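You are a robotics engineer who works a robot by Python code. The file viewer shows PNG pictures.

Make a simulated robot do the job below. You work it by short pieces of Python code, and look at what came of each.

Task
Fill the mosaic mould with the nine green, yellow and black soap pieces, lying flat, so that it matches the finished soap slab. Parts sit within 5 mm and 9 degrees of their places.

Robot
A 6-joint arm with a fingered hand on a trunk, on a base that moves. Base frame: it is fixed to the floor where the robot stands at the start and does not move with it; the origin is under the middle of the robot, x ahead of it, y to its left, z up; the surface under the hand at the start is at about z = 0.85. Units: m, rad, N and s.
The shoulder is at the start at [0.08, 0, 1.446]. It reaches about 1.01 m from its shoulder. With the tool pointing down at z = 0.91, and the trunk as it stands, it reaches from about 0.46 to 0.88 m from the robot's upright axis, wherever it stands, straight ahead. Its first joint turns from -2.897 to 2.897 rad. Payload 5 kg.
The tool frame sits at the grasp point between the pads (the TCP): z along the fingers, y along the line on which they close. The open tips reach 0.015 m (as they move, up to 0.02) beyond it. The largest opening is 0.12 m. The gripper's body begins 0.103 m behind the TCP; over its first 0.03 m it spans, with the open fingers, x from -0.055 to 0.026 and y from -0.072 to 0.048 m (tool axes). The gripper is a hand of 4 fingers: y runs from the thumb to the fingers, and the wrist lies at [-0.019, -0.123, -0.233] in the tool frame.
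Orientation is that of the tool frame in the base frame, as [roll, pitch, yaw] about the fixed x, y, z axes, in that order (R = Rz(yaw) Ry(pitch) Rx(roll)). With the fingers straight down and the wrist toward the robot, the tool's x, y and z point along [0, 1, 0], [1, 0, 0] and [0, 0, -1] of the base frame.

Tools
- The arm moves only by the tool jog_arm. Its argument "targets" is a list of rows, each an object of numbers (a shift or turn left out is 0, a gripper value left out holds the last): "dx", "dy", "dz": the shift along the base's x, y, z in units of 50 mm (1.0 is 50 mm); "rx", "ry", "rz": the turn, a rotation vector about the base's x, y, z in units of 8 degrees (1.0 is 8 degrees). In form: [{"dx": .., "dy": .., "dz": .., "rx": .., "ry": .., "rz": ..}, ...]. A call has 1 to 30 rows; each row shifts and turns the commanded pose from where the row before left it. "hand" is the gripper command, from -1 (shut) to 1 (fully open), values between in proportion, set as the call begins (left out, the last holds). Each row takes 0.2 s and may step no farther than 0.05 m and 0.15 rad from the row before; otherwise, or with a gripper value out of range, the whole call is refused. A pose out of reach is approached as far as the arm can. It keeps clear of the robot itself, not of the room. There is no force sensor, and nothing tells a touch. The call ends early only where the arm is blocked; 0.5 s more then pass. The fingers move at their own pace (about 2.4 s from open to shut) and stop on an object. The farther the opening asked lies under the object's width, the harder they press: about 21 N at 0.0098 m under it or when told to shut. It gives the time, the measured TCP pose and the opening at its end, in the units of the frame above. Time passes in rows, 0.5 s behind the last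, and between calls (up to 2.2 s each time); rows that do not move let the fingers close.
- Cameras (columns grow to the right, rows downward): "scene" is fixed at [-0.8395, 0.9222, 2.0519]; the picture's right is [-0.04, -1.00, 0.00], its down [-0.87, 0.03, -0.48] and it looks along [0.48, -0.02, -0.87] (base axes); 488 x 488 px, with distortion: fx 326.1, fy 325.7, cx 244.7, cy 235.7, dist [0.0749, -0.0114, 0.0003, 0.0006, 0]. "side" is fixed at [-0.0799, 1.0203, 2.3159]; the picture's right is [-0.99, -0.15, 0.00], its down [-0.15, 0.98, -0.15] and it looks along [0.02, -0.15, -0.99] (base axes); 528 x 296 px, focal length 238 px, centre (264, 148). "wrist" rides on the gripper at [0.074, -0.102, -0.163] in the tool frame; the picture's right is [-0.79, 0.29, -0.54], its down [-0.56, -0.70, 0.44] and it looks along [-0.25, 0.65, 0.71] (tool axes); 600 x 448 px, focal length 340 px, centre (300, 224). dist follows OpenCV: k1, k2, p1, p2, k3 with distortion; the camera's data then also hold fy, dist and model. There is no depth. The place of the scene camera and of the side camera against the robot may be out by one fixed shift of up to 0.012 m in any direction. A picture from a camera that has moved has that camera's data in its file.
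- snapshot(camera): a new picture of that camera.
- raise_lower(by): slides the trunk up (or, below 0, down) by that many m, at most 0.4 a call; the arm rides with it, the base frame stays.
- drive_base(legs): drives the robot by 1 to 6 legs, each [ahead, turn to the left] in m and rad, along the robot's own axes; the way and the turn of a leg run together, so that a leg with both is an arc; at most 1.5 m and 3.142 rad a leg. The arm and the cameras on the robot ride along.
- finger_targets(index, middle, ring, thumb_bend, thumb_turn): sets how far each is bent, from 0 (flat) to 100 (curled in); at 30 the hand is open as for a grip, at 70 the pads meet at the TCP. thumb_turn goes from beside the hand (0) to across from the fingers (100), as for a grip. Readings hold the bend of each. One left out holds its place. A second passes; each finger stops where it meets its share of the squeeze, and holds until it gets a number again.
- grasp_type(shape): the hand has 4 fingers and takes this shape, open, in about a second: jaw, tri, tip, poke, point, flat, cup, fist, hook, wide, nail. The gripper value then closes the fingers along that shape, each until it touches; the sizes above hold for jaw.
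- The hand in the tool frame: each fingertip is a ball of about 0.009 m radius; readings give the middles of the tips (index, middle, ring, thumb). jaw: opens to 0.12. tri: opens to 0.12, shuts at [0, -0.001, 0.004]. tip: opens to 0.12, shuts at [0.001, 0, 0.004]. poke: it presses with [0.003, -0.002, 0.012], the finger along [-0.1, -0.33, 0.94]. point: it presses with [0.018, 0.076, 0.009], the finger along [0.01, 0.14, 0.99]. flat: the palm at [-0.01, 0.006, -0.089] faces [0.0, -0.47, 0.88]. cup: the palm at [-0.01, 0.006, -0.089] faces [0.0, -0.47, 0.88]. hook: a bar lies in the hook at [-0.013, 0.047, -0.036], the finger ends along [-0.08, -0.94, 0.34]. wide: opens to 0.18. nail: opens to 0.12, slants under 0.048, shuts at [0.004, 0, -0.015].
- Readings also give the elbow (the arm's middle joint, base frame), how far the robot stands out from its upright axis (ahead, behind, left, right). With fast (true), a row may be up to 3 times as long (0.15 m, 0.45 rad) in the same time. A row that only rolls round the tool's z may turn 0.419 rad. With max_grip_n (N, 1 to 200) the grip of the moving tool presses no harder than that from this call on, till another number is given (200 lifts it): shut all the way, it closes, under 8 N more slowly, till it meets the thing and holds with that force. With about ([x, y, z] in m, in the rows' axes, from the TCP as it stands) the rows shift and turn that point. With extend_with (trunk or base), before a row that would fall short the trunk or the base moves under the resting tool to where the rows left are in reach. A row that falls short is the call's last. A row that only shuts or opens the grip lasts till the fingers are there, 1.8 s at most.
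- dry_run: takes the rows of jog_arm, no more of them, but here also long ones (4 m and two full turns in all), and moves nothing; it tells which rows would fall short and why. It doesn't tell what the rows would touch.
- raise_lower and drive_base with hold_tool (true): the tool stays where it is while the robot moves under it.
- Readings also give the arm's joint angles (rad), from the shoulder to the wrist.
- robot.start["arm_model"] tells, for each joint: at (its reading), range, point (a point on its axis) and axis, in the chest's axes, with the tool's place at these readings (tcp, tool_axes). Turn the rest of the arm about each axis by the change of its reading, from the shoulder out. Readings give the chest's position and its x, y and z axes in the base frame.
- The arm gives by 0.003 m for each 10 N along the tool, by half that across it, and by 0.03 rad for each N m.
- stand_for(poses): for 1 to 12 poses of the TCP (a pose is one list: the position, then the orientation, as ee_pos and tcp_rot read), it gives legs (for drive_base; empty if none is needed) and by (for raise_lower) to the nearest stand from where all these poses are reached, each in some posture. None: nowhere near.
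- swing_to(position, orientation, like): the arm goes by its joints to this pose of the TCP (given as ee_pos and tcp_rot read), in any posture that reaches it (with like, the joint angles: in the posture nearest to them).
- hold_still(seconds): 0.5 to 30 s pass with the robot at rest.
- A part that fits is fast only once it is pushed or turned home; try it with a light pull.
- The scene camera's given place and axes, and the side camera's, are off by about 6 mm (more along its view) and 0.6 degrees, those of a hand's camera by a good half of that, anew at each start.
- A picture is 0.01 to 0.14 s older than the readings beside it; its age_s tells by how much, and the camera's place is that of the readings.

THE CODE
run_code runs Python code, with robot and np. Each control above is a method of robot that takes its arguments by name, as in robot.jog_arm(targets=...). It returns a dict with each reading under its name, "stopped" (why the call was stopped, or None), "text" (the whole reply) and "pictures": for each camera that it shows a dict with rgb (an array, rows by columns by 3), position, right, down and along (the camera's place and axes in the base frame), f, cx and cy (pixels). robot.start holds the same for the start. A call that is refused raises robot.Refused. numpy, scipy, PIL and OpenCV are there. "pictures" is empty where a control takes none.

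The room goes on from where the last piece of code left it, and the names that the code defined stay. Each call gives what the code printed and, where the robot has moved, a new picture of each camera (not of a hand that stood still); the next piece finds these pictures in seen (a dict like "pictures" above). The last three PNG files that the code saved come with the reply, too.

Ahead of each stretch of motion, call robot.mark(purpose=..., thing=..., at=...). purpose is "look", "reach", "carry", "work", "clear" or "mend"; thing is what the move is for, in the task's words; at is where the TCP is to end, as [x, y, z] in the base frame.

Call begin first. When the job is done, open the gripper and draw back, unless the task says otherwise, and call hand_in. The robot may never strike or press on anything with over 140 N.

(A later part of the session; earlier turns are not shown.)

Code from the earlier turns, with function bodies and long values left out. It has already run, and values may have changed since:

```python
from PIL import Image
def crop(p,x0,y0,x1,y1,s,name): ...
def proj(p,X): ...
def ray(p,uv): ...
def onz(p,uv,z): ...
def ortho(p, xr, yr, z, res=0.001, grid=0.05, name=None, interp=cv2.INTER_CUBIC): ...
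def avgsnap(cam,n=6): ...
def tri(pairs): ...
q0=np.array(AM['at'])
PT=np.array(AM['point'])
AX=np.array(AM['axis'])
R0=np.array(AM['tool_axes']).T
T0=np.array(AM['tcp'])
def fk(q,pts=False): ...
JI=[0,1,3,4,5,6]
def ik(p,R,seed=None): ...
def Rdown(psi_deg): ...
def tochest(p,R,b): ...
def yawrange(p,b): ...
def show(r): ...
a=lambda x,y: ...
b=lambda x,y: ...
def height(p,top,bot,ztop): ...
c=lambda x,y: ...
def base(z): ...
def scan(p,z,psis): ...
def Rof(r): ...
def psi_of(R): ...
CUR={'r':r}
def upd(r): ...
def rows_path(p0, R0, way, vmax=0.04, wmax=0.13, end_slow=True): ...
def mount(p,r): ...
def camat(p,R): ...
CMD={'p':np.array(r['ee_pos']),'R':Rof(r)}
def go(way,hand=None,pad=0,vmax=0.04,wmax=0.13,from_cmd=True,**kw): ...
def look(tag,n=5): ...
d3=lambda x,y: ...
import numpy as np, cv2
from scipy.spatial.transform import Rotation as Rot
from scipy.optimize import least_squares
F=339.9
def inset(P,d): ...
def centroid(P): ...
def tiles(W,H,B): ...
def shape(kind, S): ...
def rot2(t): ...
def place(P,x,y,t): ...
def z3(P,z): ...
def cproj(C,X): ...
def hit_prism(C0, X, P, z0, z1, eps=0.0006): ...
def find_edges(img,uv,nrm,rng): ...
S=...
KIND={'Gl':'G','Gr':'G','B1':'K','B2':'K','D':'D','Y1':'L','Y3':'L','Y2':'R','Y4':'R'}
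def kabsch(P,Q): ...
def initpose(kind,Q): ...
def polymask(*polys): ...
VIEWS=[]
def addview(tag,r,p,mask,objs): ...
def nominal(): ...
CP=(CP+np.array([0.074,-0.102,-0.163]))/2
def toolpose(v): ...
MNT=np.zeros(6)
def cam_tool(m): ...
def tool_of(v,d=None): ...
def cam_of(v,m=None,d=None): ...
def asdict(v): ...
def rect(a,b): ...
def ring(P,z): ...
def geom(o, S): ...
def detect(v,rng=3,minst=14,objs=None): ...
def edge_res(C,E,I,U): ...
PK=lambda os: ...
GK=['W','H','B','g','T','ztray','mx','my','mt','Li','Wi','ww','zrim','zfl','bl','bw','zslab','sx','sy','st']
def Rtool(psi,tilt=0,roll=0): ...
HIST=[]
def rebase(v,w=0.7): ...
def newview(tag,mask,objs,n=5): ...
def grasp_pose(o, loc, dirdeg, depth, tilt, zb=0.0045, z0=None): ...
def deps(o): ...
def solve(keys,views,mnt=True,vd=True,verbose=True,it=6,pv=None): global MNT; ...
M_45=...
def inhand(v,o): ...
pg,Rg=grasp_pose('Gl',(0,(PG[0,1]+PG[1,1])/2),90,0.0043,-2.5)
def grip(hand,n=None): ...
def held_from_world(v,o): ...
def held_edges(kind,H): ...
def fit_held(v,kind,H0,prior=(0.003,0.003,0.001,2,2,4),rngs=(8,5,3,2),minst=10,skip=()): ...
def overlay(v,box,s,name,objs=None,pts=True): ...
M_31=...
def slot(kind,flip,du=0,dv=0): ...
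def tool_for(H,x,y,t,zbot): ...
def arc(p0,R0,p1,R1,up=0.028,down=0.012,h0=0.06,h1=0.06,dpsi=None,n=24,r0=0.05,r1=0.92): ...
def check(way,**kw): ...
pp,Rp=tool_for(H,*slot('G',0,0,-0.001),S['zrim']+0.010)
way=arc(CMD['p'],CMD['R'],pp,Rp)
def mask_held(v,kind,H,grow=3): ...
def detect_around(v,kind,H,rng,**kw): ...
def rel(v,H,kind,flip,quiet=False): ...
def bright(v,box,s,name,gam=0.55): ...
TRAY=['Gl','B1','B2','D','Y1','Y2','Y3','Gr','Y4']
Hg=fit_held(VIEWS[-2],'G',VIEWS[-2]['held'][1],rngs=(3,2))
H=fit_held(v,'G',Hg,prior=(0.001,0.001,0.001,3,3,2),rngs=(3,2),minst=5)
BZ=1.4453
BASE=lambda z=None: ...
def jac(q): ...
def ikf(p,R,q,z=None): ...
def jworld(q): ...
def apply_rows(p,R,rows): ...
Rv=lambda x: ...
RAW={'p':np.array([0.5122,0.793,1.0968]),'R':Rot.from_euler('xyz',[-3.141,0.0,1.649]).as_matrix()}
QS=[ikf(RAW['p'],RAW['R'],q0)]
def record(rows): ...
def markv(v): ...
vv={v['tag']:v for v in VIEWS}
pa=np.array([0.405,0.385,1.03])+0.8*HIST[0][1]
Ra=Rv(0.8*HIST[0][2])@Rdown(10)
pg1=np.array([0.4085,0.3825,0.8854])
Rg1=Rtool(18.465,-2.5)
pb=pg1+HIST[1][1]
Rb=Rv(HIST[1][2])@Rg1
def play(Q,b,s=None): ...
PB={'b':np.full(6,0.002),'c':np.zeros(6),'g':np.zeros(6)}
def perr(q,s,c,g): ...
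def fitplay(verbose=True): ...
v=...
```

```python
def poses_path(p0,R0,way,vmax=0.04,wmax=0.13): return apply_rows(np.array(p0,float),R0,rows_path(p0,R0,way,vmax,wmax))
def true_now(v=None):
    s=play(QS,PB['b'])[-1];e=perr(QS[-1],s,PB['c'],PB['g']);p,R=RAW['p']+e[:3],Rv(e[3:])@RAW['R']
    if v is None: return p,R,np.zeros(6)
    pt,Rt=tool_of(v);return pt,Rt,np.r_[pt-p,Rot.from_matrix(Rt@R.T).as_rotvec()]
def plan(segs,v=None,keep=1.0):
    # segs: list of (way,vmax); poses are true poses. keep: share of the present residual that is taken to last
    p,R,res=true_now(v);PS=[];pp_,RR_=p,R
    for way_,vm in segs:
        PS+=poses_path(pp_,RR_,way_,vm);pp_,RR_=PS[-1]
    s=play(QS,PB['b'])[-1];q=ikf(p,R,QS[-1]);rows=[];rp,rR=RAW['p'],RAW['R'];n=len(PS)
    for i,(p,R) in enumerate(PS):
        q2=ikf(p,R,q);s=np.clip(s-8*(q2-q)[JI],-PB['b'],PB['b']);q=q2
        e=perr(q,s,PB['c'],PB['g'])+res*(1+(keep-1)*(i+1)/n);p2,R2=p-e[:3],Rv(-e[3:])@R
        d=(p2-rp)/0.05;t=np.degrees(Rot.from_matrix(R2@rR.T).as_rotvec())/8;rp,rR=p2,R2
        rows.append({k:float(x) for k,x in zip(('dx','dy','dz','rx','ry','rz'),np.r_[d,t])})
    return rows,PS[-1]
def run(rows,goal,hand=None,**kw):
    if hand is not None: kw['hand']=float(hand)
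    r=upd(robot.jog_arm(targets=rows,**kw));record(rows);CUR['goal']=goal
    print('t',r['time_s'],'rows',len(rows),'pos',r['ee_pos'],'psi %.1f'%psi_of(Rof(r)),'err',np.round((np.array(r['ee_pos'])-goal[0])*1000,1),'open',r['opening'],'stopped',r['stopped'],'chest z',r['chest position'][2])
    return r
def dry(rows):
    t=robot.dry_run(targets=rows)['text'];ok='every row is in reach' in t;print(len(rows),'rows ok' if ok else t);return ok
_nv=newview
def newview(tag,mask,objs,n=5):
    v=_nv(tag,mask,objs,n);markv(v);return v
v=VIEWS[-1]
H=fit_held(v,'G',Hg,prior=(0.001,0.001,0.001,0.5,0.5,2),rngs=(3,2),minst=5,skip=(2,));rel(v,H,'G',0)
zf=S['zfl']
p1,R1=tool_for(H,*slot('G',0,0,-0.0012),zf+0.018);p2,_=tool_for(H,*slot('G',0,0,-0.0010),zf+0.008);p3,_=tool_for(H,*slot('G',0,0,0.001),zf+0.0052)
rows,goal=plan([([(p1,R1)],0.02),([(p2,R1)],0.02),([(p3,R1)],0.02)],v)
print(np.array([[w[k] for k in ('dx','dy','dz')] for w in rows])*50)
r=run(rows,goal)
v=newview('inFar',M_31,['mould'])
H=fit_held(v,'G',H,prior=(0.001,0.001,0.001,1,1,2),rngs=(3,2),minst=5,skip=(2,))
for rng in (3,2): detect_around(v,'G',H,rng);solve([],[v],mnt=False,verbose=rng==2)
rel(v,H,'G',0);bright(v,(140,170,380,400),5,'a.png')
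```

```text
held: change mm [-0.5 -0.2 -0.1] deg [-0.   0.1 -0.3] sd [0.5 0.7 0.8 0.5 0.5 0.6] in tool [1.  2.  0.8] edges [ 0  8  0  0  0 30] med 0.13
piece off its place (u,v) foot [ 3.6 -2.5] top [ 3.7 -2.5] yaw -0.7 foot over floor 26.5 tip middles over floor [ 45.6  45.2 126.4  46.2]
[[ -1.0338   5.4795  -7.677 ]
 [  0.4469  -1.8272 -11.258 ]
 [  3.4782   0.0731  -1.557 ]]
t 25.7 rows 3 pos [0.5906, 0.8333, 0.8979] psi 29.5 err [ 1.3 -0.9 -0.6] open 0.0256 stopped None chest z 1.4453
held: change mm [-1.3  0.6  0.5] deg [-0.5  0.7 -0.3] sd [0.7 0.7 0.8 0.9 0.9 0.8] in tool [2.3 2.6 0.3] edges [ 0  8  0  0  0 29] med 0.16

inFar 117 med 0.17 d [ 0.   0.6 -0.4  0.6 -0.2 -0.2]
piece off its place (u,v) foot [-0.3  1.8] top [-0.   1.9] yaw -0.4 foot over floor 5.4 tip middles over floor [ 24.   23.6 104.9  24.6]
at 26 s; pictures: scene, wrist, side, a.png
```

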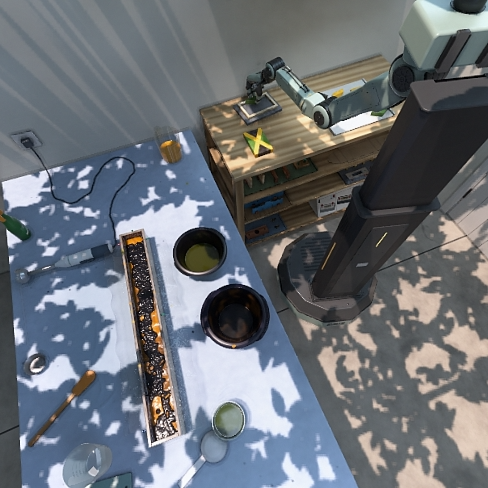

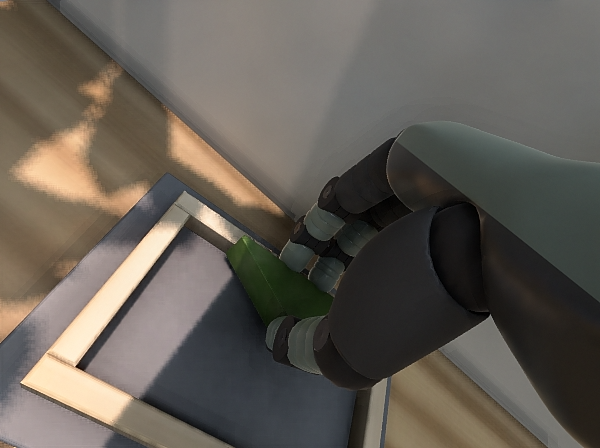

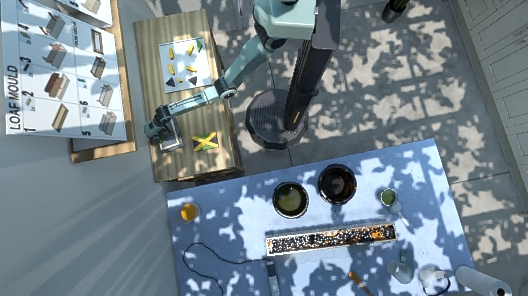

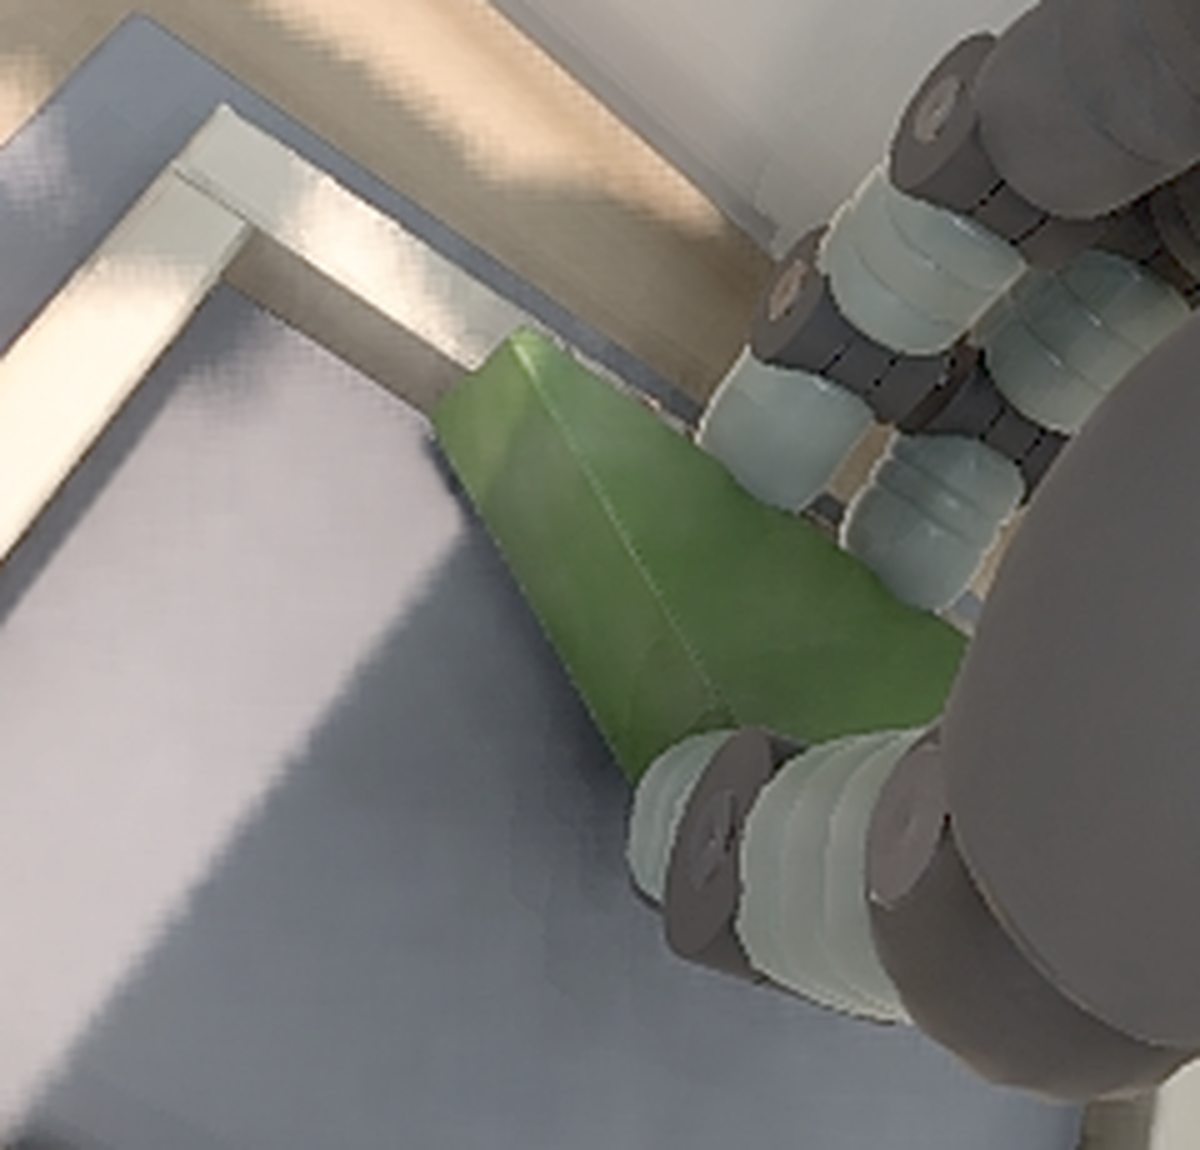

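```python
H_rel=H
robot.mark(purpose='clear',thing='green soap piece',at=[0.59,0.833,0.94])
r=grip(-0.3)
v=newview('relFar',M_45,['mould'])
S['Glmx'],S['Glmy'],S['Glmt']=slot('G',0,0,0.0012);v['objs'].append('Glm')
for rng in (4,3,2): detect(v,rng,minst=7);solve(PK(['Glm']),[v],mnt=False,verbose=rng==2)
def placed(o,flip):
    x,y,t=slot(KIND[o[:-1]],flip);e=rot2(S['mt']).T@np.array([S[o+'x']-x,S[o+'y']-y])
    print(o,'off (u,v) mm',np.round(e*1000,1),'yaw %.1f'%((np.degrees(S[o+'t']-t)+180)%360-180));return e
placed('Glm',0)
overlay(v,(140,170,380,400),5,'a.png');bright(v,(140,170,380,400),5,'b.png')
```

```text
t 27.2 pos [0.5904, 0.8332, 0.8978] open 0.0402 bend [56.0, 56.0, 95.0, 57.0, 100.0] tips [[0.0113, 0.0303, 0.0049], [-0.0114, 0.0298, 0.0057], [-0.0331, -0.0078, -0.0659], [-0.0001, -0.031, 0.0032]] stopped None
Glmx=591.5(0.2) Glmy=835.2(0.5) Glmt=-61.0(0.4)
relFar 195 med 0.15 d [-0.2  0.8 -0.4  0.6 -0.2 -0.2]
Glm off (u,v) mm [1.1 1.4] yaw 0.6
at 27 s; pictures: scene, wrist, side, a.png, b.png
```

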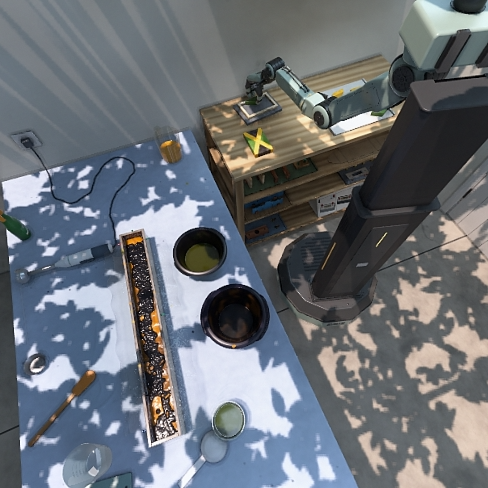

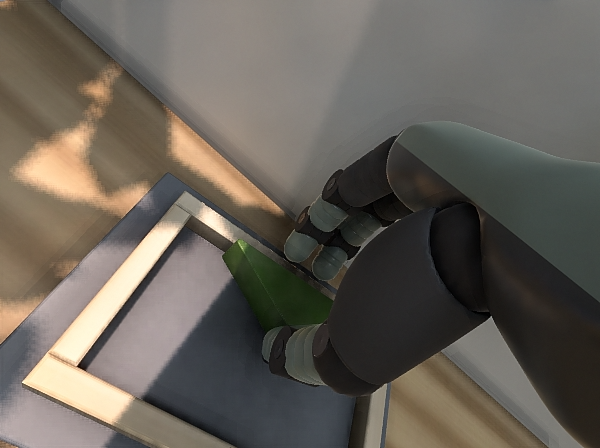

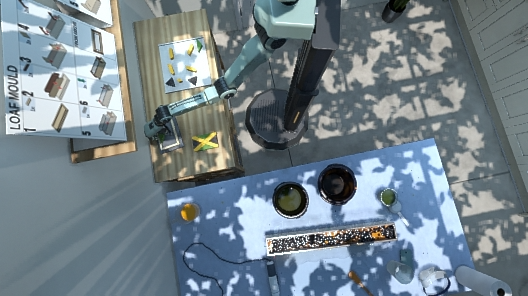

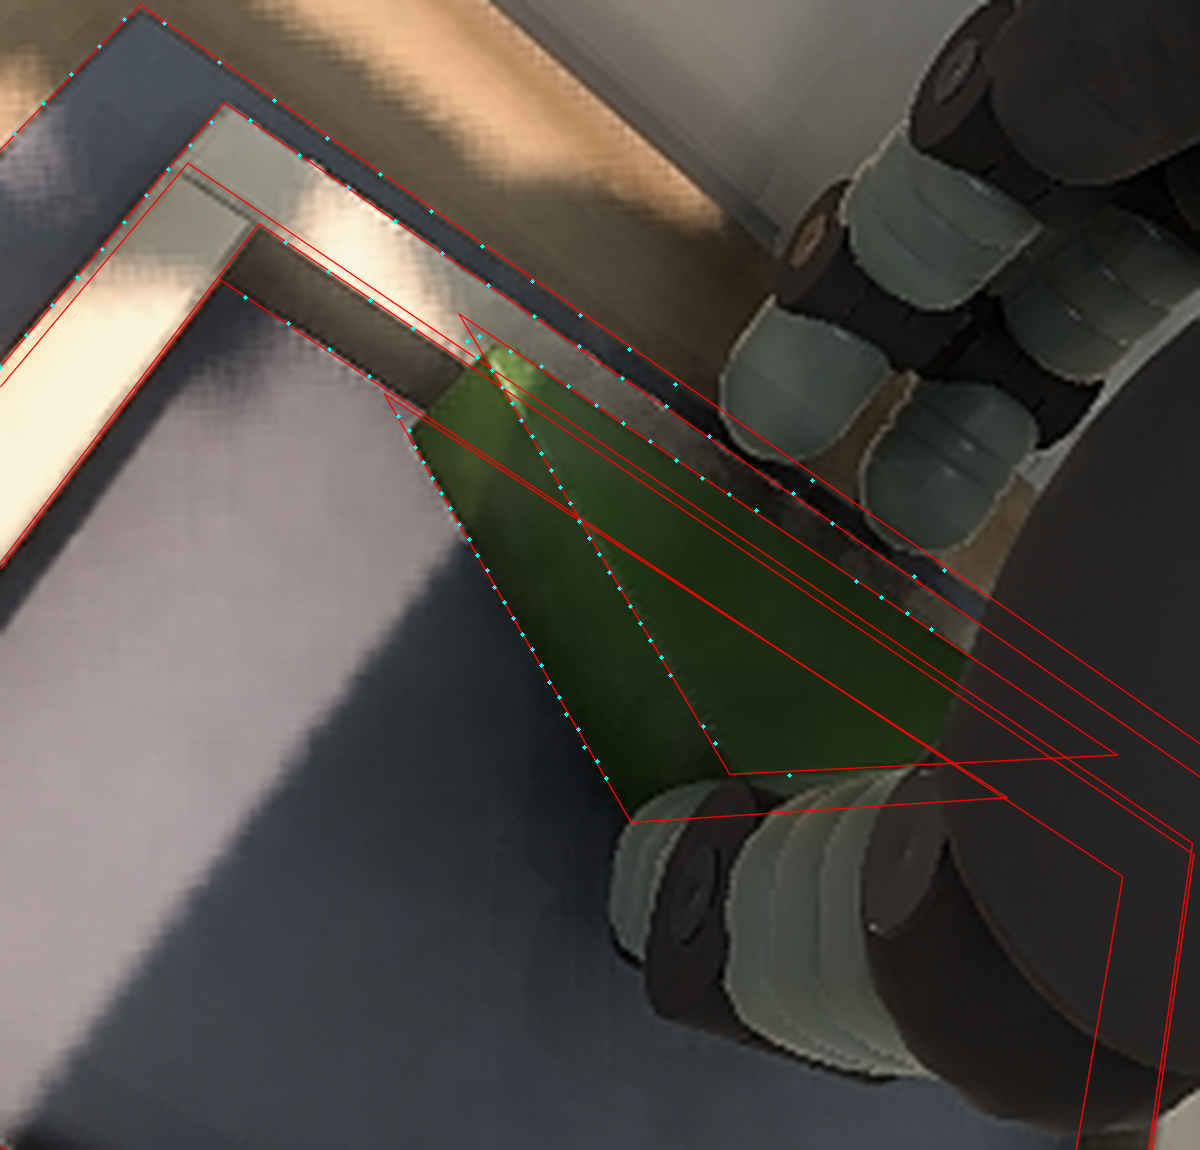

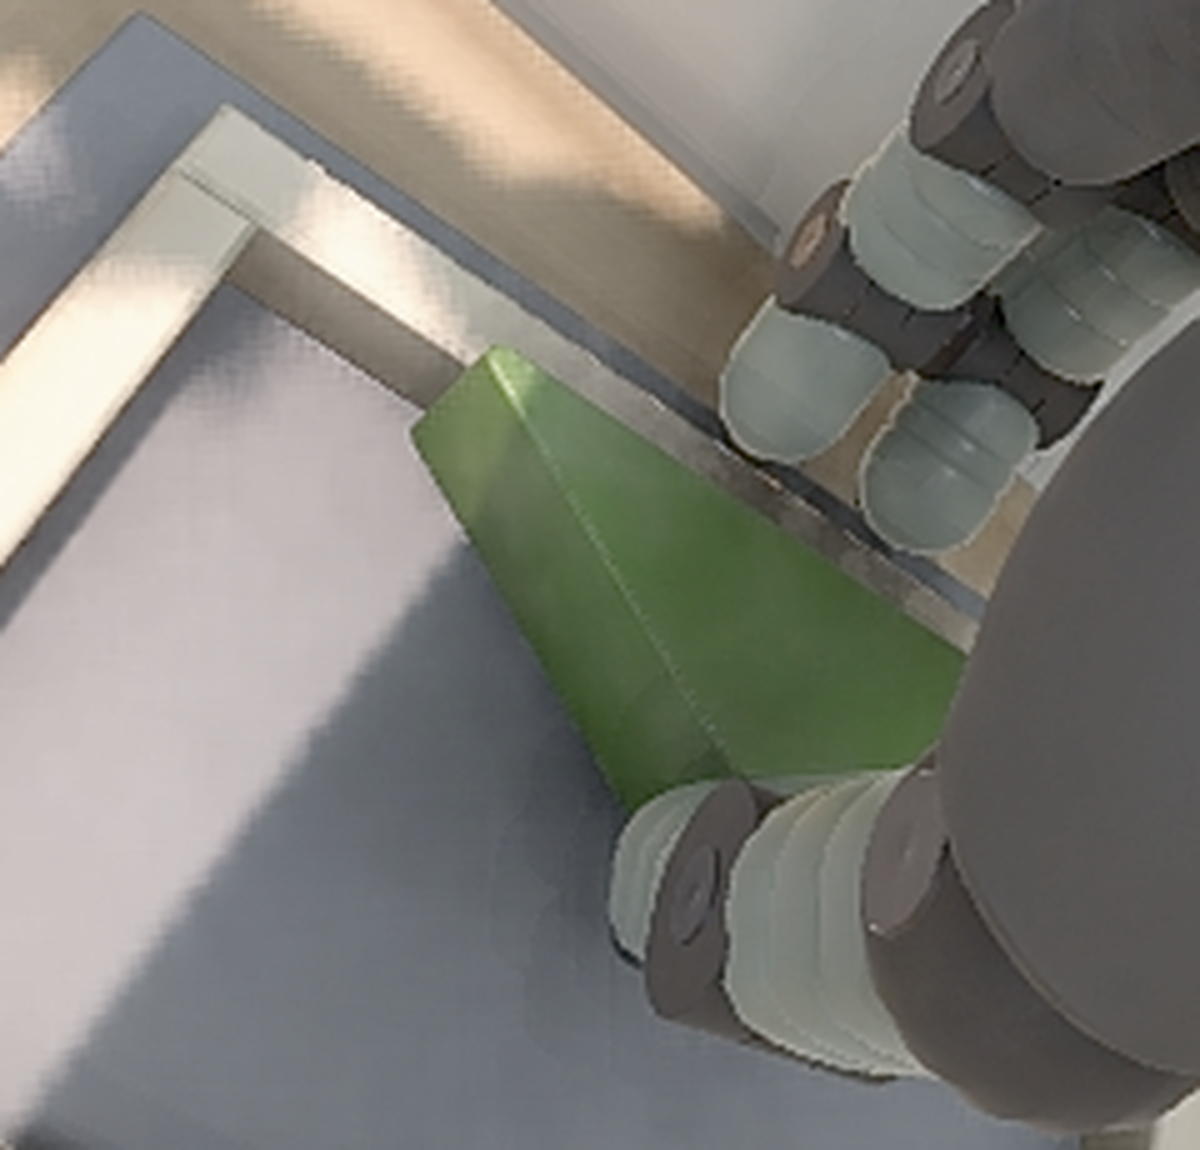

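```python
INM=['Glm']
def refit(verbose=True): solve(GK+PK(TRAY+INM),VIEWS,verbose=verbose)
refit();fitplay();placed('Glm',0)
def ontoolx(uv,x):
    C=cam_tool(MNT);d=C[1]@np.array([(uv[0]-300)/F,(uv[1]-224)/F,1]);return C[0]+d*(x-C[0][0])/d[0]
print('thumb IP',ontoolx((230+288/6,200+912/6),0.009),'thumb MP',ontoolx((230+540/6,200+862/6),0.011),'index DIP',ontoolx((230+445/6,200+98/6),0.020),'PIP',ontoolx((100+935/4,100+332/4),0.021))
al=np.degrees(np.arctan2(S['H'],S['W']));print(al)
PK_,cK=shape('K',S);print(PK_*1000)
def vertex_grip(P,i,fingers_on_edge,rr=0.002):
    # vertex i against the opposite edge
    A,B=P[(i+1)%3],P[(i+2)%3];t=(B-A)/np.linalg.norm(B-A);n=np.array([t[1],-t[0]])
    e1=(A-P[i])/np.linalg.norm(A-P[i]);e2=(B-P[i])/np.linalg.norm(B-P[i]);bis=(e1+e2)/np.linalg.norm(e1+e2);ha=np.arccos(e1@e2)/2
    if fingers_on_edge: tip=P[i]+bis*rr/np.sin(ha)-n*rr
    else: tip=P[i]+n*((0.011*np.cos(ha)-0.009)/np.sin(ha)+0.009)
    w=(A-tip)@n;d=n if fingers_on_edge else -n
    return tip+n*w/2,np.degrees(np.arctan2(d[1],d[0])),w
GR={'B1':vertex_grip(PK_,1,True),'B2':vertex_grip(PK_,1,False),'Gr':vertex_grip(shape('G',S)[0],0,False),
    'Y1':((0,0),90+al,0.021),'Y3':((0,0),90+al-180,0.021),'Y2':((0,0),90-al-180,0.021),'Y4':((0,0),90-al,0.021),'D':((0,0),90-al,0.021)}
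FLIP={'B1':0,'B2':1,'Gr':1,'Y1':0,'Y3':1,'Y2':1,'Y4':0,'D':0}
GR['D']=((0,0),90-al-180,0.021);FLIP['D']=1
print(GR)
def reachq(p,R,z):
    q=q0.copy();a_=(psi_of(R)+180)%360-180
    for f in np.linspace(0,1,8)[1:]: q=ikf(p,Rot.from_euler('z',-a_*(1-f),degrees=True).as_matrix()@R,q,z)
    pc,_=tochest(p,R,BASE(z));return np.round(q[[3,5,6]],2),round(np.linalg.norm(fk(q)[0]-pc)*1000)
for o in GR:
    p,R=grasp_pose(o,GR[o][0],GR[o][1],0.0045,-2);x,y,t=slot(KIND[o],FLIP[o]);R2=Rtool(np.degrees(t)+GR[o][1],-2);p2=np.r_[place(np.array([GR[o][0]]),x,y,t)[0],0.90]
    print(o,'pick psi %.0f place psi %.0f'%(psi_of(R),psi_of(R2)))
    for z in (1.445,1.49,1.51): print('   ',z,reachq(p,R,z),reachq(p+[0,0,0.05],R,z),reachq(p2,R2,z))
```

```text
W=147.2(1.6) H=90.3(1.0) B=21.5(0.3) g=0.3(0.2) T=22.8(0.1) ztray=861.1(1.3) mx=560.1(1.1) my=818.9(0.5) mt=-61.6(0.1) Li=151.1(0.3) Wi=92.9(0.2) ww=11.8(0.1) zrim=883.8(1.3) zfl=869.4(1.3) bl=209.3(0.4) bw=149.3(0.4) zslab=881.8(4.4) sx=317.9(1.6) sy=825.8(2.2) st=20.6(0.1) Glx=414.6(1.0) Gly=383.4(0.5) Glt=-71.5(0.2) B1x=608.7(1.2) B1y=487.3(0.6) B1t=-152.9(0.3) B2x=470.7(1.1) B2y=451.7(0.5) B2t=-57.3(0.2) Dx=556.0(1.1) Dy=464.8(0.5) Dt=178.2(0.9) Y1x=648.3(1.2) Y1y=293.9(0.7) Y1t=-99.9(0.5) Y2x=625.7(1.2) Y2y=399.0(0.6) Y2t=152.2(0.4) Y3x=500.4(1.2) Y3y=376.6(0.6) Y3t=141.2(0.7) Grx=482.5(1.1) Gry=208.2(0.8) Grt=-70.9(0.2) Y4x=530.8(1.2) Y4y=245.9(0.9) Y4t=-68.3(1.1) Glmx=592.0(1.2) Glmy=834.9(0.7) Glmt=-61.0(0.4)
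mount mm [0.4187 1.7043 2.7025] deg [ 0.4187 -0.0054 -0.11  ] sd [0.6 0.9 1.2 0.4 0.4 0.4] tips [[-0.3, 0.2], [0.1, -0.2]]
overFar 124 med 0.13 d [ 0.2 -0.4  0.2 -0.1 -0.1  0.1]
inFar 117 med 0.16 d [ 0.1  0.2 -0.2  0.3 -0.2 -0.1]
relFar 195 med 0.14 d [-0.2  0.4 -0.2  0.3 -0.1 -0. ]
play [ 6.7  1.   0.   4.2  2.2  2.7 -0.7  0.1 -0.2  2.   0.4  0.6 -0.8  2.3 -1.  -1.3 -0.1  0.7]
atGl [ 0.6  2.7 -0.8 -0.9  3.3  4.4] resid [-0.2 -0.9  0.8 -0.3 -0.6  0.2]
atGl2 [-0.2  1.8 -0.9 -1.4  2.4  3.3] resid [ 0.2  0.   0.4  0.3 -0.7  0.1]
gripGl [-0.1  1.9 -0.6 -2.1  2.5  3.5] resid [ 0.2 -0.   0.1  0.9 -0.8 -0.1]
overFar [ 1.1 -1.9  1.3  1.4  2.2 -0.9] resid [ 0.6 -0.8 -0.6  1.4 -0.2 -2.5]
inFar [ 0.5 -1.6  0.2  2.8  2.7 -1. ] resid [-0.4  0.3 -0.3 -0.6  0.3  0.2]
relFar [ 0.1 -1.6  0.1  2.7  2.7 -2.2] resid [ 0.   0.2 -0.2 -0.5  0.4  1.4]
Glm off (u,v) mm [1.1 1.5] yaw 0.6
thumb IP [ 0.009  -0.0424 -0.0151] thumb MP [ 0.011  -0.0468 -0.0533] index DIP [ 0.02    0.0455 -0.0073] PIP [ 0.021   0.0546 -0.0362]
31.524329522797167
[[-34.8836   0.    ]
 [ 17.4418 -32.0956]
 [ 17.4418  32.0956]]
{'B1': (array([ 0.0027, -0.0078]), np.float64(121.52432952279716), np.float64(0.052626295505585445)), 'B2': (array([ 0.0005, -0.0044]), np.float64(-58.47567047720283), np.float64(0.04449219947948732)), 'Gr': (array([ 0.    , -0.0027]), np.float64(-90.0), np.float64(0.026806311602578663)), 'Y1': ((0, 0), np.float64(121.52432952279716), 0.021), 'Y3': ((0, 0), np.float64(-58.47567047720284), 0.021), 'Y2': ((0, 0), np.float64(-121.52432952279716), 0.021), 'Y4': ((0, 0), np.float64(58.47567047720283), 0.021), 'D': ((0, 0), np.float64(-121.52432952279716), 0.021)}
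B1 pick psi -31 place psi 60
    1.445 (array([ 1.46, -1.31,  0.79]), 0) (array([ 1.57, -1.43,  0.73]), 0) (array([ 1.16, -1.18, -0.73]), 0)
    1.49 (array([ 1.34, -1.19,  0.86]), 0) (array([ 1.47, -1.32,  0.79]), 0) (array([ 1.01, -1.06, -0.79]), 0)
    1.51 (array([ 1.27, -1.14,  0.89]), 0) (array([ 1.42, -1.27,  0.81]), 0) (array([ 0.94, -1.  , -0.83]), 0)
B2 pick psi -116 place psi 60
    1.445 (array([ 1.32, -2.16,  2.07]), 0) (array([ 1.44, -2.27,  1.97]), 0) (array([ 1.1 , -1.09, -0.54]), 0)
    1.49 (array([ 1.19, -2.04,  2.15]), 0) (array([ 1.34, -2.17,  2.06]), 0) (array([ 0.95, -0.96, -0.59]), 0)
    1.51 (array([ 1.12, -1.99,  2.19]), 0) (array([ 1.28, -2.12,  2.1 ]), 0) (array([ 0.87, -0.89, -0.63]), 0)
Gr pick psi -161 place psi 28
    1.445 (array([ 0.83, -2.1 ,  2.45]), 0) (array([ 1.  , -2.24,  2.37]), 0) (array([ 1.41, -1.13,  0.11]), 0)
    1.49 (array([ 0.59, -1.93,  2.53]), 0) (array([ 0.85, -2.11,  2.45]), 0) (array([ 1.29, -1.  ,  0.12]), 0)
    1.51 (array([ 0.4 , -1.81,  2.58]), 0) (array([ 0.76, -2.05,  2.48]), 0) (array([ 1.22, -0.95,  0.12]), 0)
Y1 pick psi 22 place psi 60
    1.445 (array([ 1.14, -1.17, -0.79]), 0) (array([ 1.27, -1.3 , -0.73]), 0) (array([ 0.98, -1.1 , -0.72]), 0)
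    1.49 (array([ 0.99, -1.05, -0.87]), 0) (array([ 1.15, -1.19, -0.79]), 0) (array([ 0.81, -0.96, -0.8 ]), 0)
    1.51 (array([ 0.9 , -0.99, -0.91]), 0) (array([ 1.09, -1.13, -0.82]), 0) (array([ 0.71, -0.89, -0.85]), 0)
Y3 pick psi 83 place psi 60
    1.445 (array([ 1.3 , -1.83, -1.62]), 0) (array([ 1.42, -1.94, -1.53]), 0) (array([ 1.25, -1.16, -0.54]), 0)
    1.49 (array([ 1.17, -1.73, -1.71]), 0) (array([ 1.31, -1.84, -1.61]), 0) (array([ 1.12, -1.03, -0.59]), 0)
    1.51 (array([ 1.1 , -1.68, -1.75]), 0) (array([ 1.26, -1.8 , -1.65]), 0) (array([ 1.05, -0.97, -0.62]), 0)
Y2 pick psi 31 place psi -3
    1.445 (array([ 1.3 , -1.24, -0.78]), 0) (array([ 1.42, -1.36, -0.71]), 0) (array([ 0.98, -1.18,  0.91]), 0)
    1.49 (array([ 1.17, -1.12, -0.84]), 0) (array([ 1.31, -1.25, -0.77]), 0) (array([ 0.81, -1.05,  0.99]), 0)
    1.51 (array([ 1.1 , -1.06, -0.88]), 0) (array([ 1.26, -1.2 , -0.8 ]), 0) (array([ 0.71, -0.99,  1.04]), 0)
Y4 pick psi -10 place psi -3
    1.445 (array([ 1.68, -1.2 , -0.24]), 0) (array([ 1.79, -1.34, -0.21]), 0) (array([ 1.32, -1.26,  0.73]), 0)
    1.49 (array([ 1.56, -1.07, -0.26]), 0) (array([ 1.69, -1.21, -0.23]), 0) (array([ 1.19, -1.14,  0.79]), 0)
    1.51 (array([ 1.5 , -1.01, -0.27]), 0) (array([ 1.64, -1.16, -0.24]), 0) (array([ 1.13, -1.08,  0.82]), 0)
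D pick psi 57 place psi -3
    1.445 (array([ 1.42, -1.48, -1.1 ]), 0) (array([ 1.53, -1.59, -1.03]), 0) (array([ 1.17, -1.23,  0.82]), 0)
    1.49 (array([ 1.29, -1.37, -1.18]), 0) (array([ 1.43, -1.49, -1.1 ]), 0) (array([ 1.03, -1.11,  0.88]), 0)
    1.51 (array([ 1.23, -1.32, -1.22]), 0) (array([ 1.38, -1.44, -1.13]), 0) (array([ 0.96, -1.05,  0.92]), 0)
at 27 s; pictures: none, as the robot has not moved
```

```python
def outline(o,rr=0.002):
    P=place(shape(KIND[o.rstrip('mn')],S)[0],S[o+'x'],S[o+'y'],S[o+'t']);return inset(P,rr),rr
def dist_poly(X,P):
    d=[];ins=np.ones(len(X),bool)
    for A,B in zip(P,np.roll(P,-1,0)):
        t=np.clip((X-A)@(B-A)/((B-A)@(B-A)),0,1);d.append(np.linalg.norm(X-A-t[:,None]*(B-A),axis=1));ins&=((B-A)[0]*(X-A)[:,1]-(B-A)[1]*(X-A)[:,0])>0
    return np.min(d,0)*np.where(ins,-1,1)
def fingers(op,shape_='tri'):
    h=op/2+0.0095;sl=np.radians(26+(0.045-op)*400);sf=np.radians(45+(0.045-op)*400)
    out={'thumb':(np.array([0,-h-0.001,0.0033]),np.array([0,-np.sin(sl),-np.cos(sl)]))}
    for nm,x in ((('index',0.011),('middle',-0.0113)) if shape_=='tri' else (('index',0.0),)): out[nm]=(np.array([x,h,0.0052]),np.array([0,np.sin(sf),-np.cos(sf)]))
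    return out
def clear(p,R,op,objs,shape_='tri'):
    res={}
    for nm,(c_,d) in fingers(op,shape_).items():
        X=p+(c_+np.linspace(0,0.02,11)[:,None]*d)@R.T
        for o in objs:
            P,rr=outline(o);zt=(S['zfl'] if o[-1] in 'mn' else S['ztray'])+S['T']
            dd=np.hypot(np.clip(dist_poly(X[:,:2],P)-rr,0,None),np.clip(X[:,2]-zt,0,None)).min()-0.009
            if dd<0.012: res[nm+'-'+o]=round(float(dd)*1000,1)
    return res
left=['B1','B2','D','Y1','Y2','Y3','Gr','Y4']
for nm,o,g in (('B1 left','B1',vertex_grip(PK_,2,True)),('B1 right','B1',vertex_grip(PK_,1,True)),('B2 right','B2',vertex_grip(PK_,1,True)),('Gr','Gr',GR['Gr'])):
    for tilt in (-2,3,8):
        p,R=grasp_pose(o,g[0],g[1],0.0045,tilt)
        th=p+R@fingers(g[2])['thumb'][0];p[2]+=S['ztray']+S['T']-0.004-th[2] if tilt>0 else 0
        print(nm,'psi %.0f tilt %d w %.1f'%(psi_of(R),tilt,g[2]*1000),clear(p,R,g[2]+0.003,left))
for o in ('Y1','Y2','Y3','Y4','D'):
    p,R=grasp_pose(o,GR[o][0],GR[o][1],0.003,-2);print(o,clear(p,R,0.032,['D','Y1','Y2','Y3','Y4']))
```

```text
B1 left psi 86 tilt -2 w 52.6 {'thumb-B1': 3.0, 'thumb-Y2': -3.0, 'index-B1': 2.0, 'middle-B1': 2.0}
B1 left psi 86 tilt 3 w 52.6 {'thumb-B1': 2.9, 'thumb-Y2': -2.0, 'index-B1': 1.9, 'middle-B1': 1.9}
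B1 left psi 86 tilt 8 w 52.6 {'thumb-B1': 2.5, 'thumb-Y2': -1.0, 'index-B1': 1.5, 'middle-B1': 1.5}
B1 right psi -31 tilt -2 w 52.6 {'thumb-B1': 3.0, 'index-B1': 2.0, 'middle-B1': 2.0}
B1 right psi -31 tilt 3 w 52.6 {'thumb-B1': 2.9, 'index-B1': 1.9, 'middle-B1': 1.9}
B1 right psi -31 tilt 8 w 52.6 {'thumb-B1': 2.5, 'index-B1': 1.5, 'middle-B1': 1.5}
B2 right psi 64 tilt -2 w 52.6 {'thumb-B2': 3.0, 'index-B2': 2.0, 'middle-B2': 2.0}
B2 right psi 64 tilt 3 w 52.6 {'thumb-B2': 2.9, 'index-B2': 1.9, 'middle-B2': 1.9}
B2 right psi 64 tilt 8 w 52.6 {'thumb-B2': 2.5, 'index-B2': 1.5, 'middle-B2': 1.5}
Gr psi -161 tilt -2 w 26.8 {'thumb-Gr': 3.0, 'thumb-Y4': 1.5, 'index-Gr': 1.7, 'middle-Gr': 1.9}
Gr psi -161 tilt 3 w 26.8 {'thumb-Gr': 2.9, 'thumb-Y4': 2.8, 'index-Gr': 1.6, 'middle-Gr': 1.8}
Gr psi -161 tilt 8 w 26.8 {'thumb-Gr': 2.6, 'thumb-Y4': 4.0, 'index-Gr': 1.4, 'middle-Gr': 1.6}
Y1 {'thumb-Y1': 7.1, 'index-Y1': 6.0, 'middle-Y1': 6.0}
Y2 {'thumb-Y2': 7.1, 'index-Y2': 6.0, 'middle-Y2': 6.0}
Y3 {'thumb-Y3': 7.1, 'index-Y3': 6.0, 'middle-Y3': 6.0}
Y4 {'thumb-Y4': 7.1, 'index-Y4': 6.0, 'middle-Y4': 6.0}
D {'thumb-D': 7.1, 'index-D': 7.0, 'middle-D': 6.0}
at 27 s; pictures: none, as the robot has not moved
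```

```python
def grasp_pose(o,loc,dirdeg,depth,tilt,roll=0,yoff=-0.002,zb=0.0043,z0=None):
    xy=place(np.array([loc]),S[o+'x'],S[o+'y'],S[o+'t'])[0];R=Rtool(np.degrees(S[o+'t'])+dirdeg,tilt,roll)
    z=((S['zfl'] if o[-1] in 'mn' else S['ztray']) if z0 is None else z0)+S['T']-depth
    return np.r_[xy,z]-R@[0,yoff,zb],R
hand_for=lambda op:-1+2*op/0.12
def tipmask(r,grow=4):
    # the fixed part of the hand plus the fingers from their readings
    m=polymask([(322,322),(328,285),(350,250),(335,215),(322,190),(324,172),(340,162),(395,128),(420,116),(460,119),(600,160),(600,448),(560,448),(535,400),(490,322),(455,342),(378,402),(345,405),(310,385),(308,340)])
    C=cam_tool(MNT);ft=np.array(r['fingertips'])
    for i in (0,1,3):
        X=ft[i]
        if X[2]<-0.03: continue
        if i==3: pts=[(X,0.0095),(np.array([X[0],X[1]-0.009+(-X[1]-0.033)*0.28,-0.015]),0.0125),(np.array([X[0],-0.047+(X[1]+0.033)*0.3,-0.053]),0.014)]
        else: pts=[(X,0.0092),(np.array([X[0],X[1]+0.0136-(X[1]-0.032)*0.2,-0.007]),0.0105),(np.array([X[0],0.0546+(X[1]-0.032)*0.45,-0.036]),0.012)]
        for (A,ra),(B,rb) in zip(pts,pts[1:]):
            for f in np.linspace(0,1,8):
                Y=A+(B-A)*f;u=cproj(C,Y);rad=(ra+(rb-ra)*f)*F/((Y-C[0])@C[1][:,2])
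                cv2.circle(m,tuple(u.round().astype(int).tolist()),int(rad+grow),1,-1)
    return m
def view(tag,objs,fit=True,held=None,minst=10):
    v=newview(tag,tipmask(CUR['r'],3),objs)
    if fit:
        for rng in (4,3,2):
            if held: detect_around(v,*held,rng,minst=minst)
            else: detect(v,rng,minst=minst)
            solve([],[v],mnt=False,verbose=rng==2)
    return v
def grip_err(v,o,pg,Rg):
    p,R=tool_of(v);print('tool off the planned pose (tool axes) mm',np.round(Rg.T@(p-pg)*1000,1),'deg',np.round(np.degrees(Rot.from_matrix(Rg.T@R).as_rotvec()),1))
v=VIEWS[-1]
pg,Rg=grasp_pose('B1',GR['B1'][0],GR['B1'][1],0.0048,-1.5)
p0,R0_,_=true_now(v)
rows,goal=plan([(arc(p0,R0_,pg+[0,0,0.02],Rg,up=0.02,down=0.005,h0=0.05,h1=0.05),0.04),([(pg,Rg)],0.02)],v,keep=0)
if dry(rows):
    robot.mark(purpose='reach',thing='black soap piece',at=pg.tolist())
    r=run(rows,goal,hand=hand_for(0.064))
    v=view('atB1',['B1','D','Y1','Y2','Y3','B2','Y4'])
    refit(False);pg,Rg=grasp_pose('B1',GR['B1'][0],GR['B1'][1],0.0048,-1.5);grip_err(v,'B1',pg,Rg)
    overlay(v,(120,100,480,448),3,'a.png')
```

```text
14 rows ok
t 30.5 rows 14 pos [0.606, 0.4843, 0.8846] psi -31.6 err [ 1.6 -7.7  1.2] open 0.06 stopped None chest z 1.4453

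atB1 174 med 0.21 d [-2.  -0.7  0.3 -0.6 -0.2 -0.6]
tool off the planned pose (tool axes) mm [-6.3  2.8 -2.5] deg [-0.1 -0.2  0.2]
at 30 s; pictures: scene, wrist, side, a.png
```

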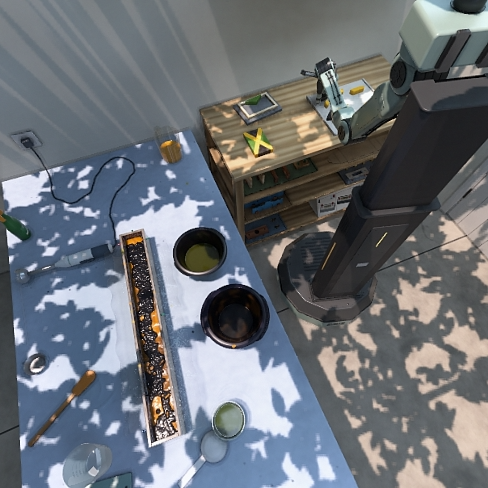

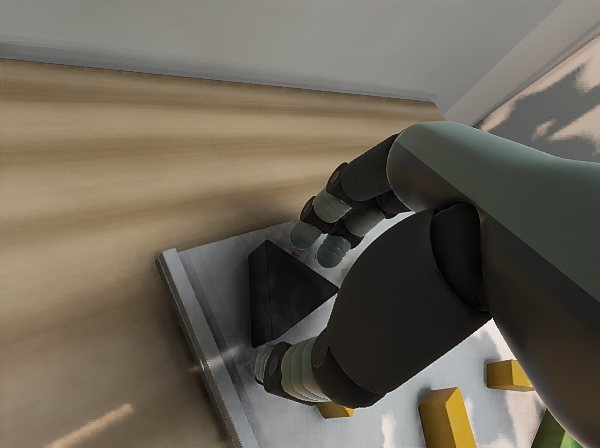

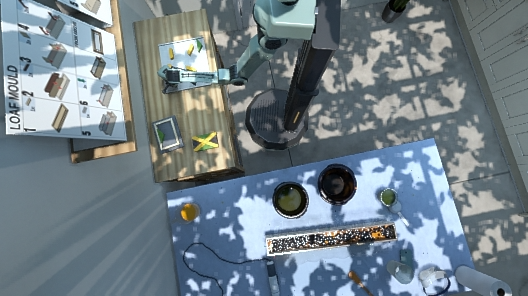

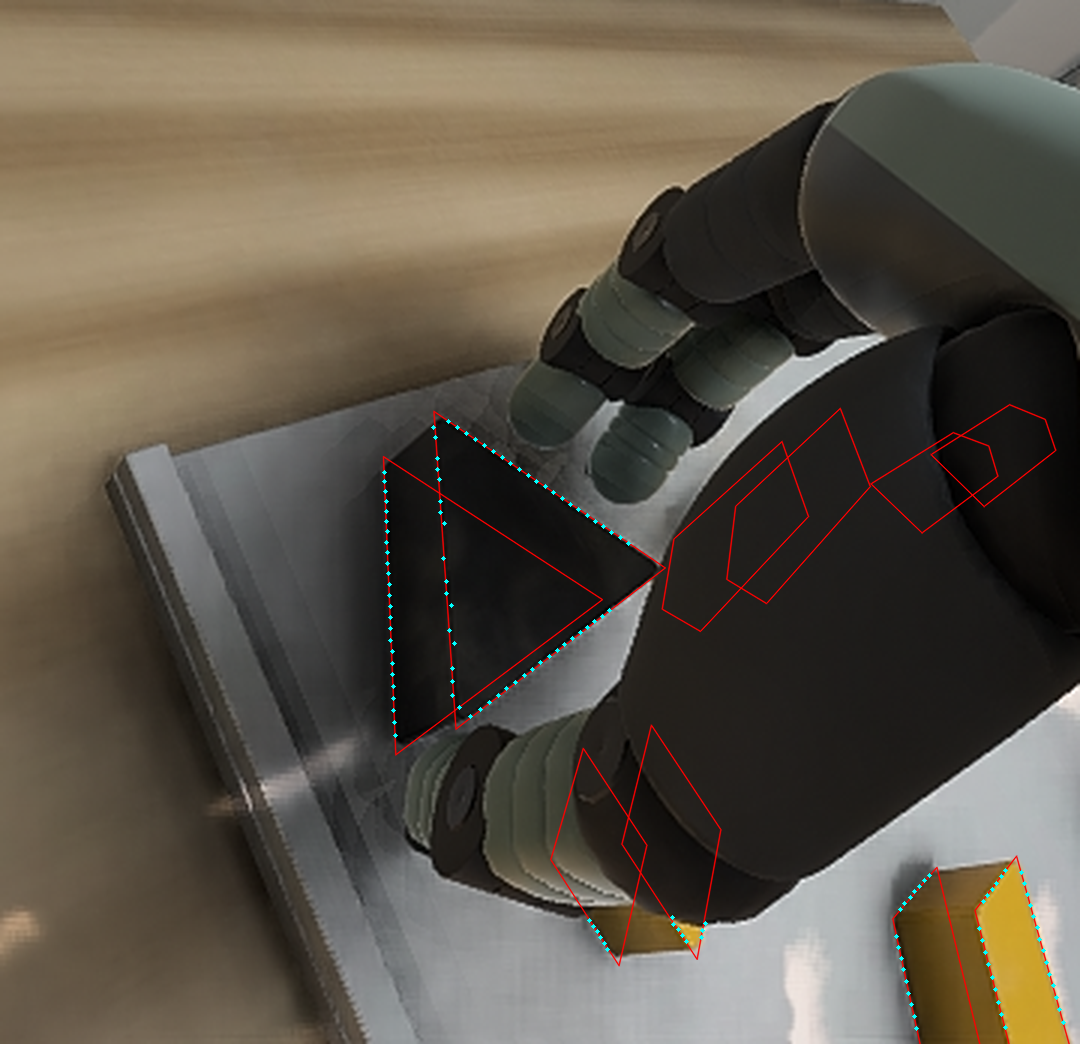

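```python
print(r['text'])
for v in VIEWS:
    if 'raw' in v:
        p,R=tool_of(v);qt=ikf(p,R,QS[v['raw'][0]])
        print(v['tag'],'true-raw',np.round((p-v['raw'][1])*1000,1),np.round(Rot.from_matrix(R@v['raw'][2].T).as_rotvec()*1000,1),'| dq true',np.round((qt-QS[v['raw'][0]])[JI]*1000,1),'| read-true',np.round((np.array(v['r']['joint angles'])-qt)[JI]*1000,1))
print(np.round(np.diff(np.array(QS[-15:]),axis=0)[:,JI]*1000,1))
refit()
bright(VIEWS[-1],(220,200,380,410),5,'a.png',0.45)
```

```text
time_s: 30.5
ee_pos: [0.606, 0.4843, 0.8846]
tcp_rot: [3.114, 0.004, 1.019]
opening: 0.06
shape: tri
bend: [48.0, 49.0, 95.0, 50.0, 100.0]
fingertips: [[0.0118, 0.0408, 0.0044], [-0.0115, 0.0411, 0.005], [-0.033, -0.009, -0.0652], [-0.0005, -0.0423, 0.0039]]
joint angles: [-0.143, 0.347, 0.0, 1.449, -0.473, -1.309, 0.784]
elbow: [0.1528, 0.463, 1.0761]
joints allow a turn about the tool's z of: [1.396, -2.443]
trunk travel left (down, up): [-0.725, 0.115]
robot x, y, heading: [-0.098, 0.4156, 0.077]
stands out: [0.772, 0.296, 0.338, 0.338]
chest position: [-0.0958, 0.4183, 1.4453]
chest axes: [[0.9969, 0.0786, 0.0], [-0.0786, 0.9969, -0.0001], [0.0, 0.0001, 1.0]]
hoverGl true-raw [0.7 1.1 0.5] [ 2.4 -5.1  2.3] | dq true [-0.5 -1.5  0.9  3.8  5.1  0.1] | read-true [-2.9  0.  -2.4 -2.2  3.3  2.3]
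atGl true-raw [ 0.7  2.6 -1. ] [-0.8  3.5  4.4] | dq true [-8.4  1.9 -3.5 -3.9 -0.1  3.6] | read-true [-1.7  0.1 -2.5 -2.9  3.3  3. ]
atGl2 true-raw [-0.1  1.8 -1.1] [-1.3  2.5  3.2] | dq true [-5.6 -0.2 -2.  -3.1  0.9  1.4] | read-true [-3.1  1.2 -1.8 -2.1  4.6  3.8]
gripGl true-raw [-0.1  1.8 -0.8] [-2.   2.6  3.5] | dq true [-6.2 -0.  -1.1 -3.9 -0.   1.9] | read-true [-2.6  1.  -2.7 -3.3  3.4  3.3]
overFar true-raw [ 1.2 -1.9  1.4] [ 1.3  2.2 -0.9] | dq true [ 4.5  0.9  3.   4.8 -4.8 -3.8] | read-true [-0.1  3.5 -6.9 -0.9  4.4  1.8]
inFar true-raw [ 0.6 -1.7  0.3] [ 2.7  2.7 -1. ] | dq true [ 4.1 -0.8  2.5  5.9 -2.3 -3.4] | read-true [-0.4  2.9 -7.4  0.4  4.4  1.5]
relFar true-raw [ 0.2 -1.6  0.2] [ 2.7  2.7 -2.2] | dq true [ 3.4 -1.8  4.   4.4 -2.9 -1.1] | read-true [ 0.3  3.9 -8.9  1.9  4.   0.3]
atB1 true-raw [ 0.3 -1.6  2.1] [-1.   1.6  3.9] | dq true [  3.6   0.7   5.4   3.8  -3.7 -10.6] | read-true [ 0.1  2.3 -4.1 -1.3  1.9  3.1]
[[ 12.    0.8  66.8  11.4 -71.9 -11. ]
 [ 17.8 -39.8 120.1 -73.7 -91.2 105.1]
 [ 29.1 -41.6  92.7 -60.6 -65.2  90.9]
 [ 34.1 -36.1  70.6 -52.  -51.4  77.5]
 [ 37.6 -30.5  53.2 -46.3 -41.7  69.8]
 [ 40.6 -25.1  38.1 -42.3 -33.9  65.4]
 [ 43.3 -19.9  23.8 -39.2 -26.7  63.4]
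 [ 45.4 -14.9   9.1 -37.1 -19.3  64.1]
 [ 46.4  -9.9  -8.5 -36.3 -10.4  69. ]
 [ 43.1  -7.4 -38.7 -35.1  17.3  79.5]
 [  8.6  -8.6 -29.2   0.8  37.   11. ]
 [  0.   -2.4 -14.1  -2.4  14.7   7.7]
 [  0.   -3.5 -24.2  -3.1  24.7  13. ]
 [  0.   -1.2  -9.9  -1.3   9.9   5.3]]
W=148.2(1.3) H=90.9(0.8) B=21.7(0.3) g=0.4(0.1) T=22.8(0.1) ztray=859.7(0.9) mx=561.3(0.8) my=818.6(0.5) mt=-61.6(0.1) Li=151.1(0.3) Wi=93.0(0.2) ww=11.8(0.1) zrim=882.8(1.1) zfl=868.3(1.1) bl=209.3(0.4) bw=149.4(0.4) zslab=878.1(3.6) sx=319.8(1.2) sy=826.8(1.9) st=20.6(0.1) Glx=415.7(0.7) Gly=382.9(0.5) Glt=-71.5(0.2) B1x=610.3(0.7) B1y=486.9(0.5) B1t=-153.0(0.2) B2x=472.0(0.6) B2y=451.3(0.5) B2t=-57.3(0.2) Dx=557.5(0.7) Dy=464.4(0.5) Dt=178.3(0.8) Y1x=649.8(0.7) Y1y=293.3(0.6) Y1t=-99.9(0.5) Y2x=627.3(0.7) Y2y=398.4(0.5) Y2t=152.2(0.4) Y3x=501.9(0.7) Y3y=376.0(0.5) Y3t=141.2(0.5) Grx=483.6(0.7) Gry=207.7(0.6) Grt=-71.0(0.2) Y4x=532.4(0.7) Y4y=245.8(0.7) Y4t=-69.4(0.6) Glmx=593.2(0.9) Glmy=834.6(0.7) Glmt=-61.0(0.4)
mount mm [-0.3524  2.4064  3.9017] deg [ 0.3752  0.0076 -0.1093] sd [0.5 0.7 0.9 0.4 0.3 0.4] tips [[-0.7, -0.1], [-0.1, -0.4]]
inFar 117 med 0.16 d [ 0.1  0.2 -0.1  0.2 -0.2 -0.1]
relFar 195 med 0.14 d [-0.1  0.3 -0.2  0.2 -0.1  0. ]
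atB1 174 med 0.12 d [-0.8  0.1  0.2 -0.5 -0.  -0. ]
at 30 s; pictures: a.png
```

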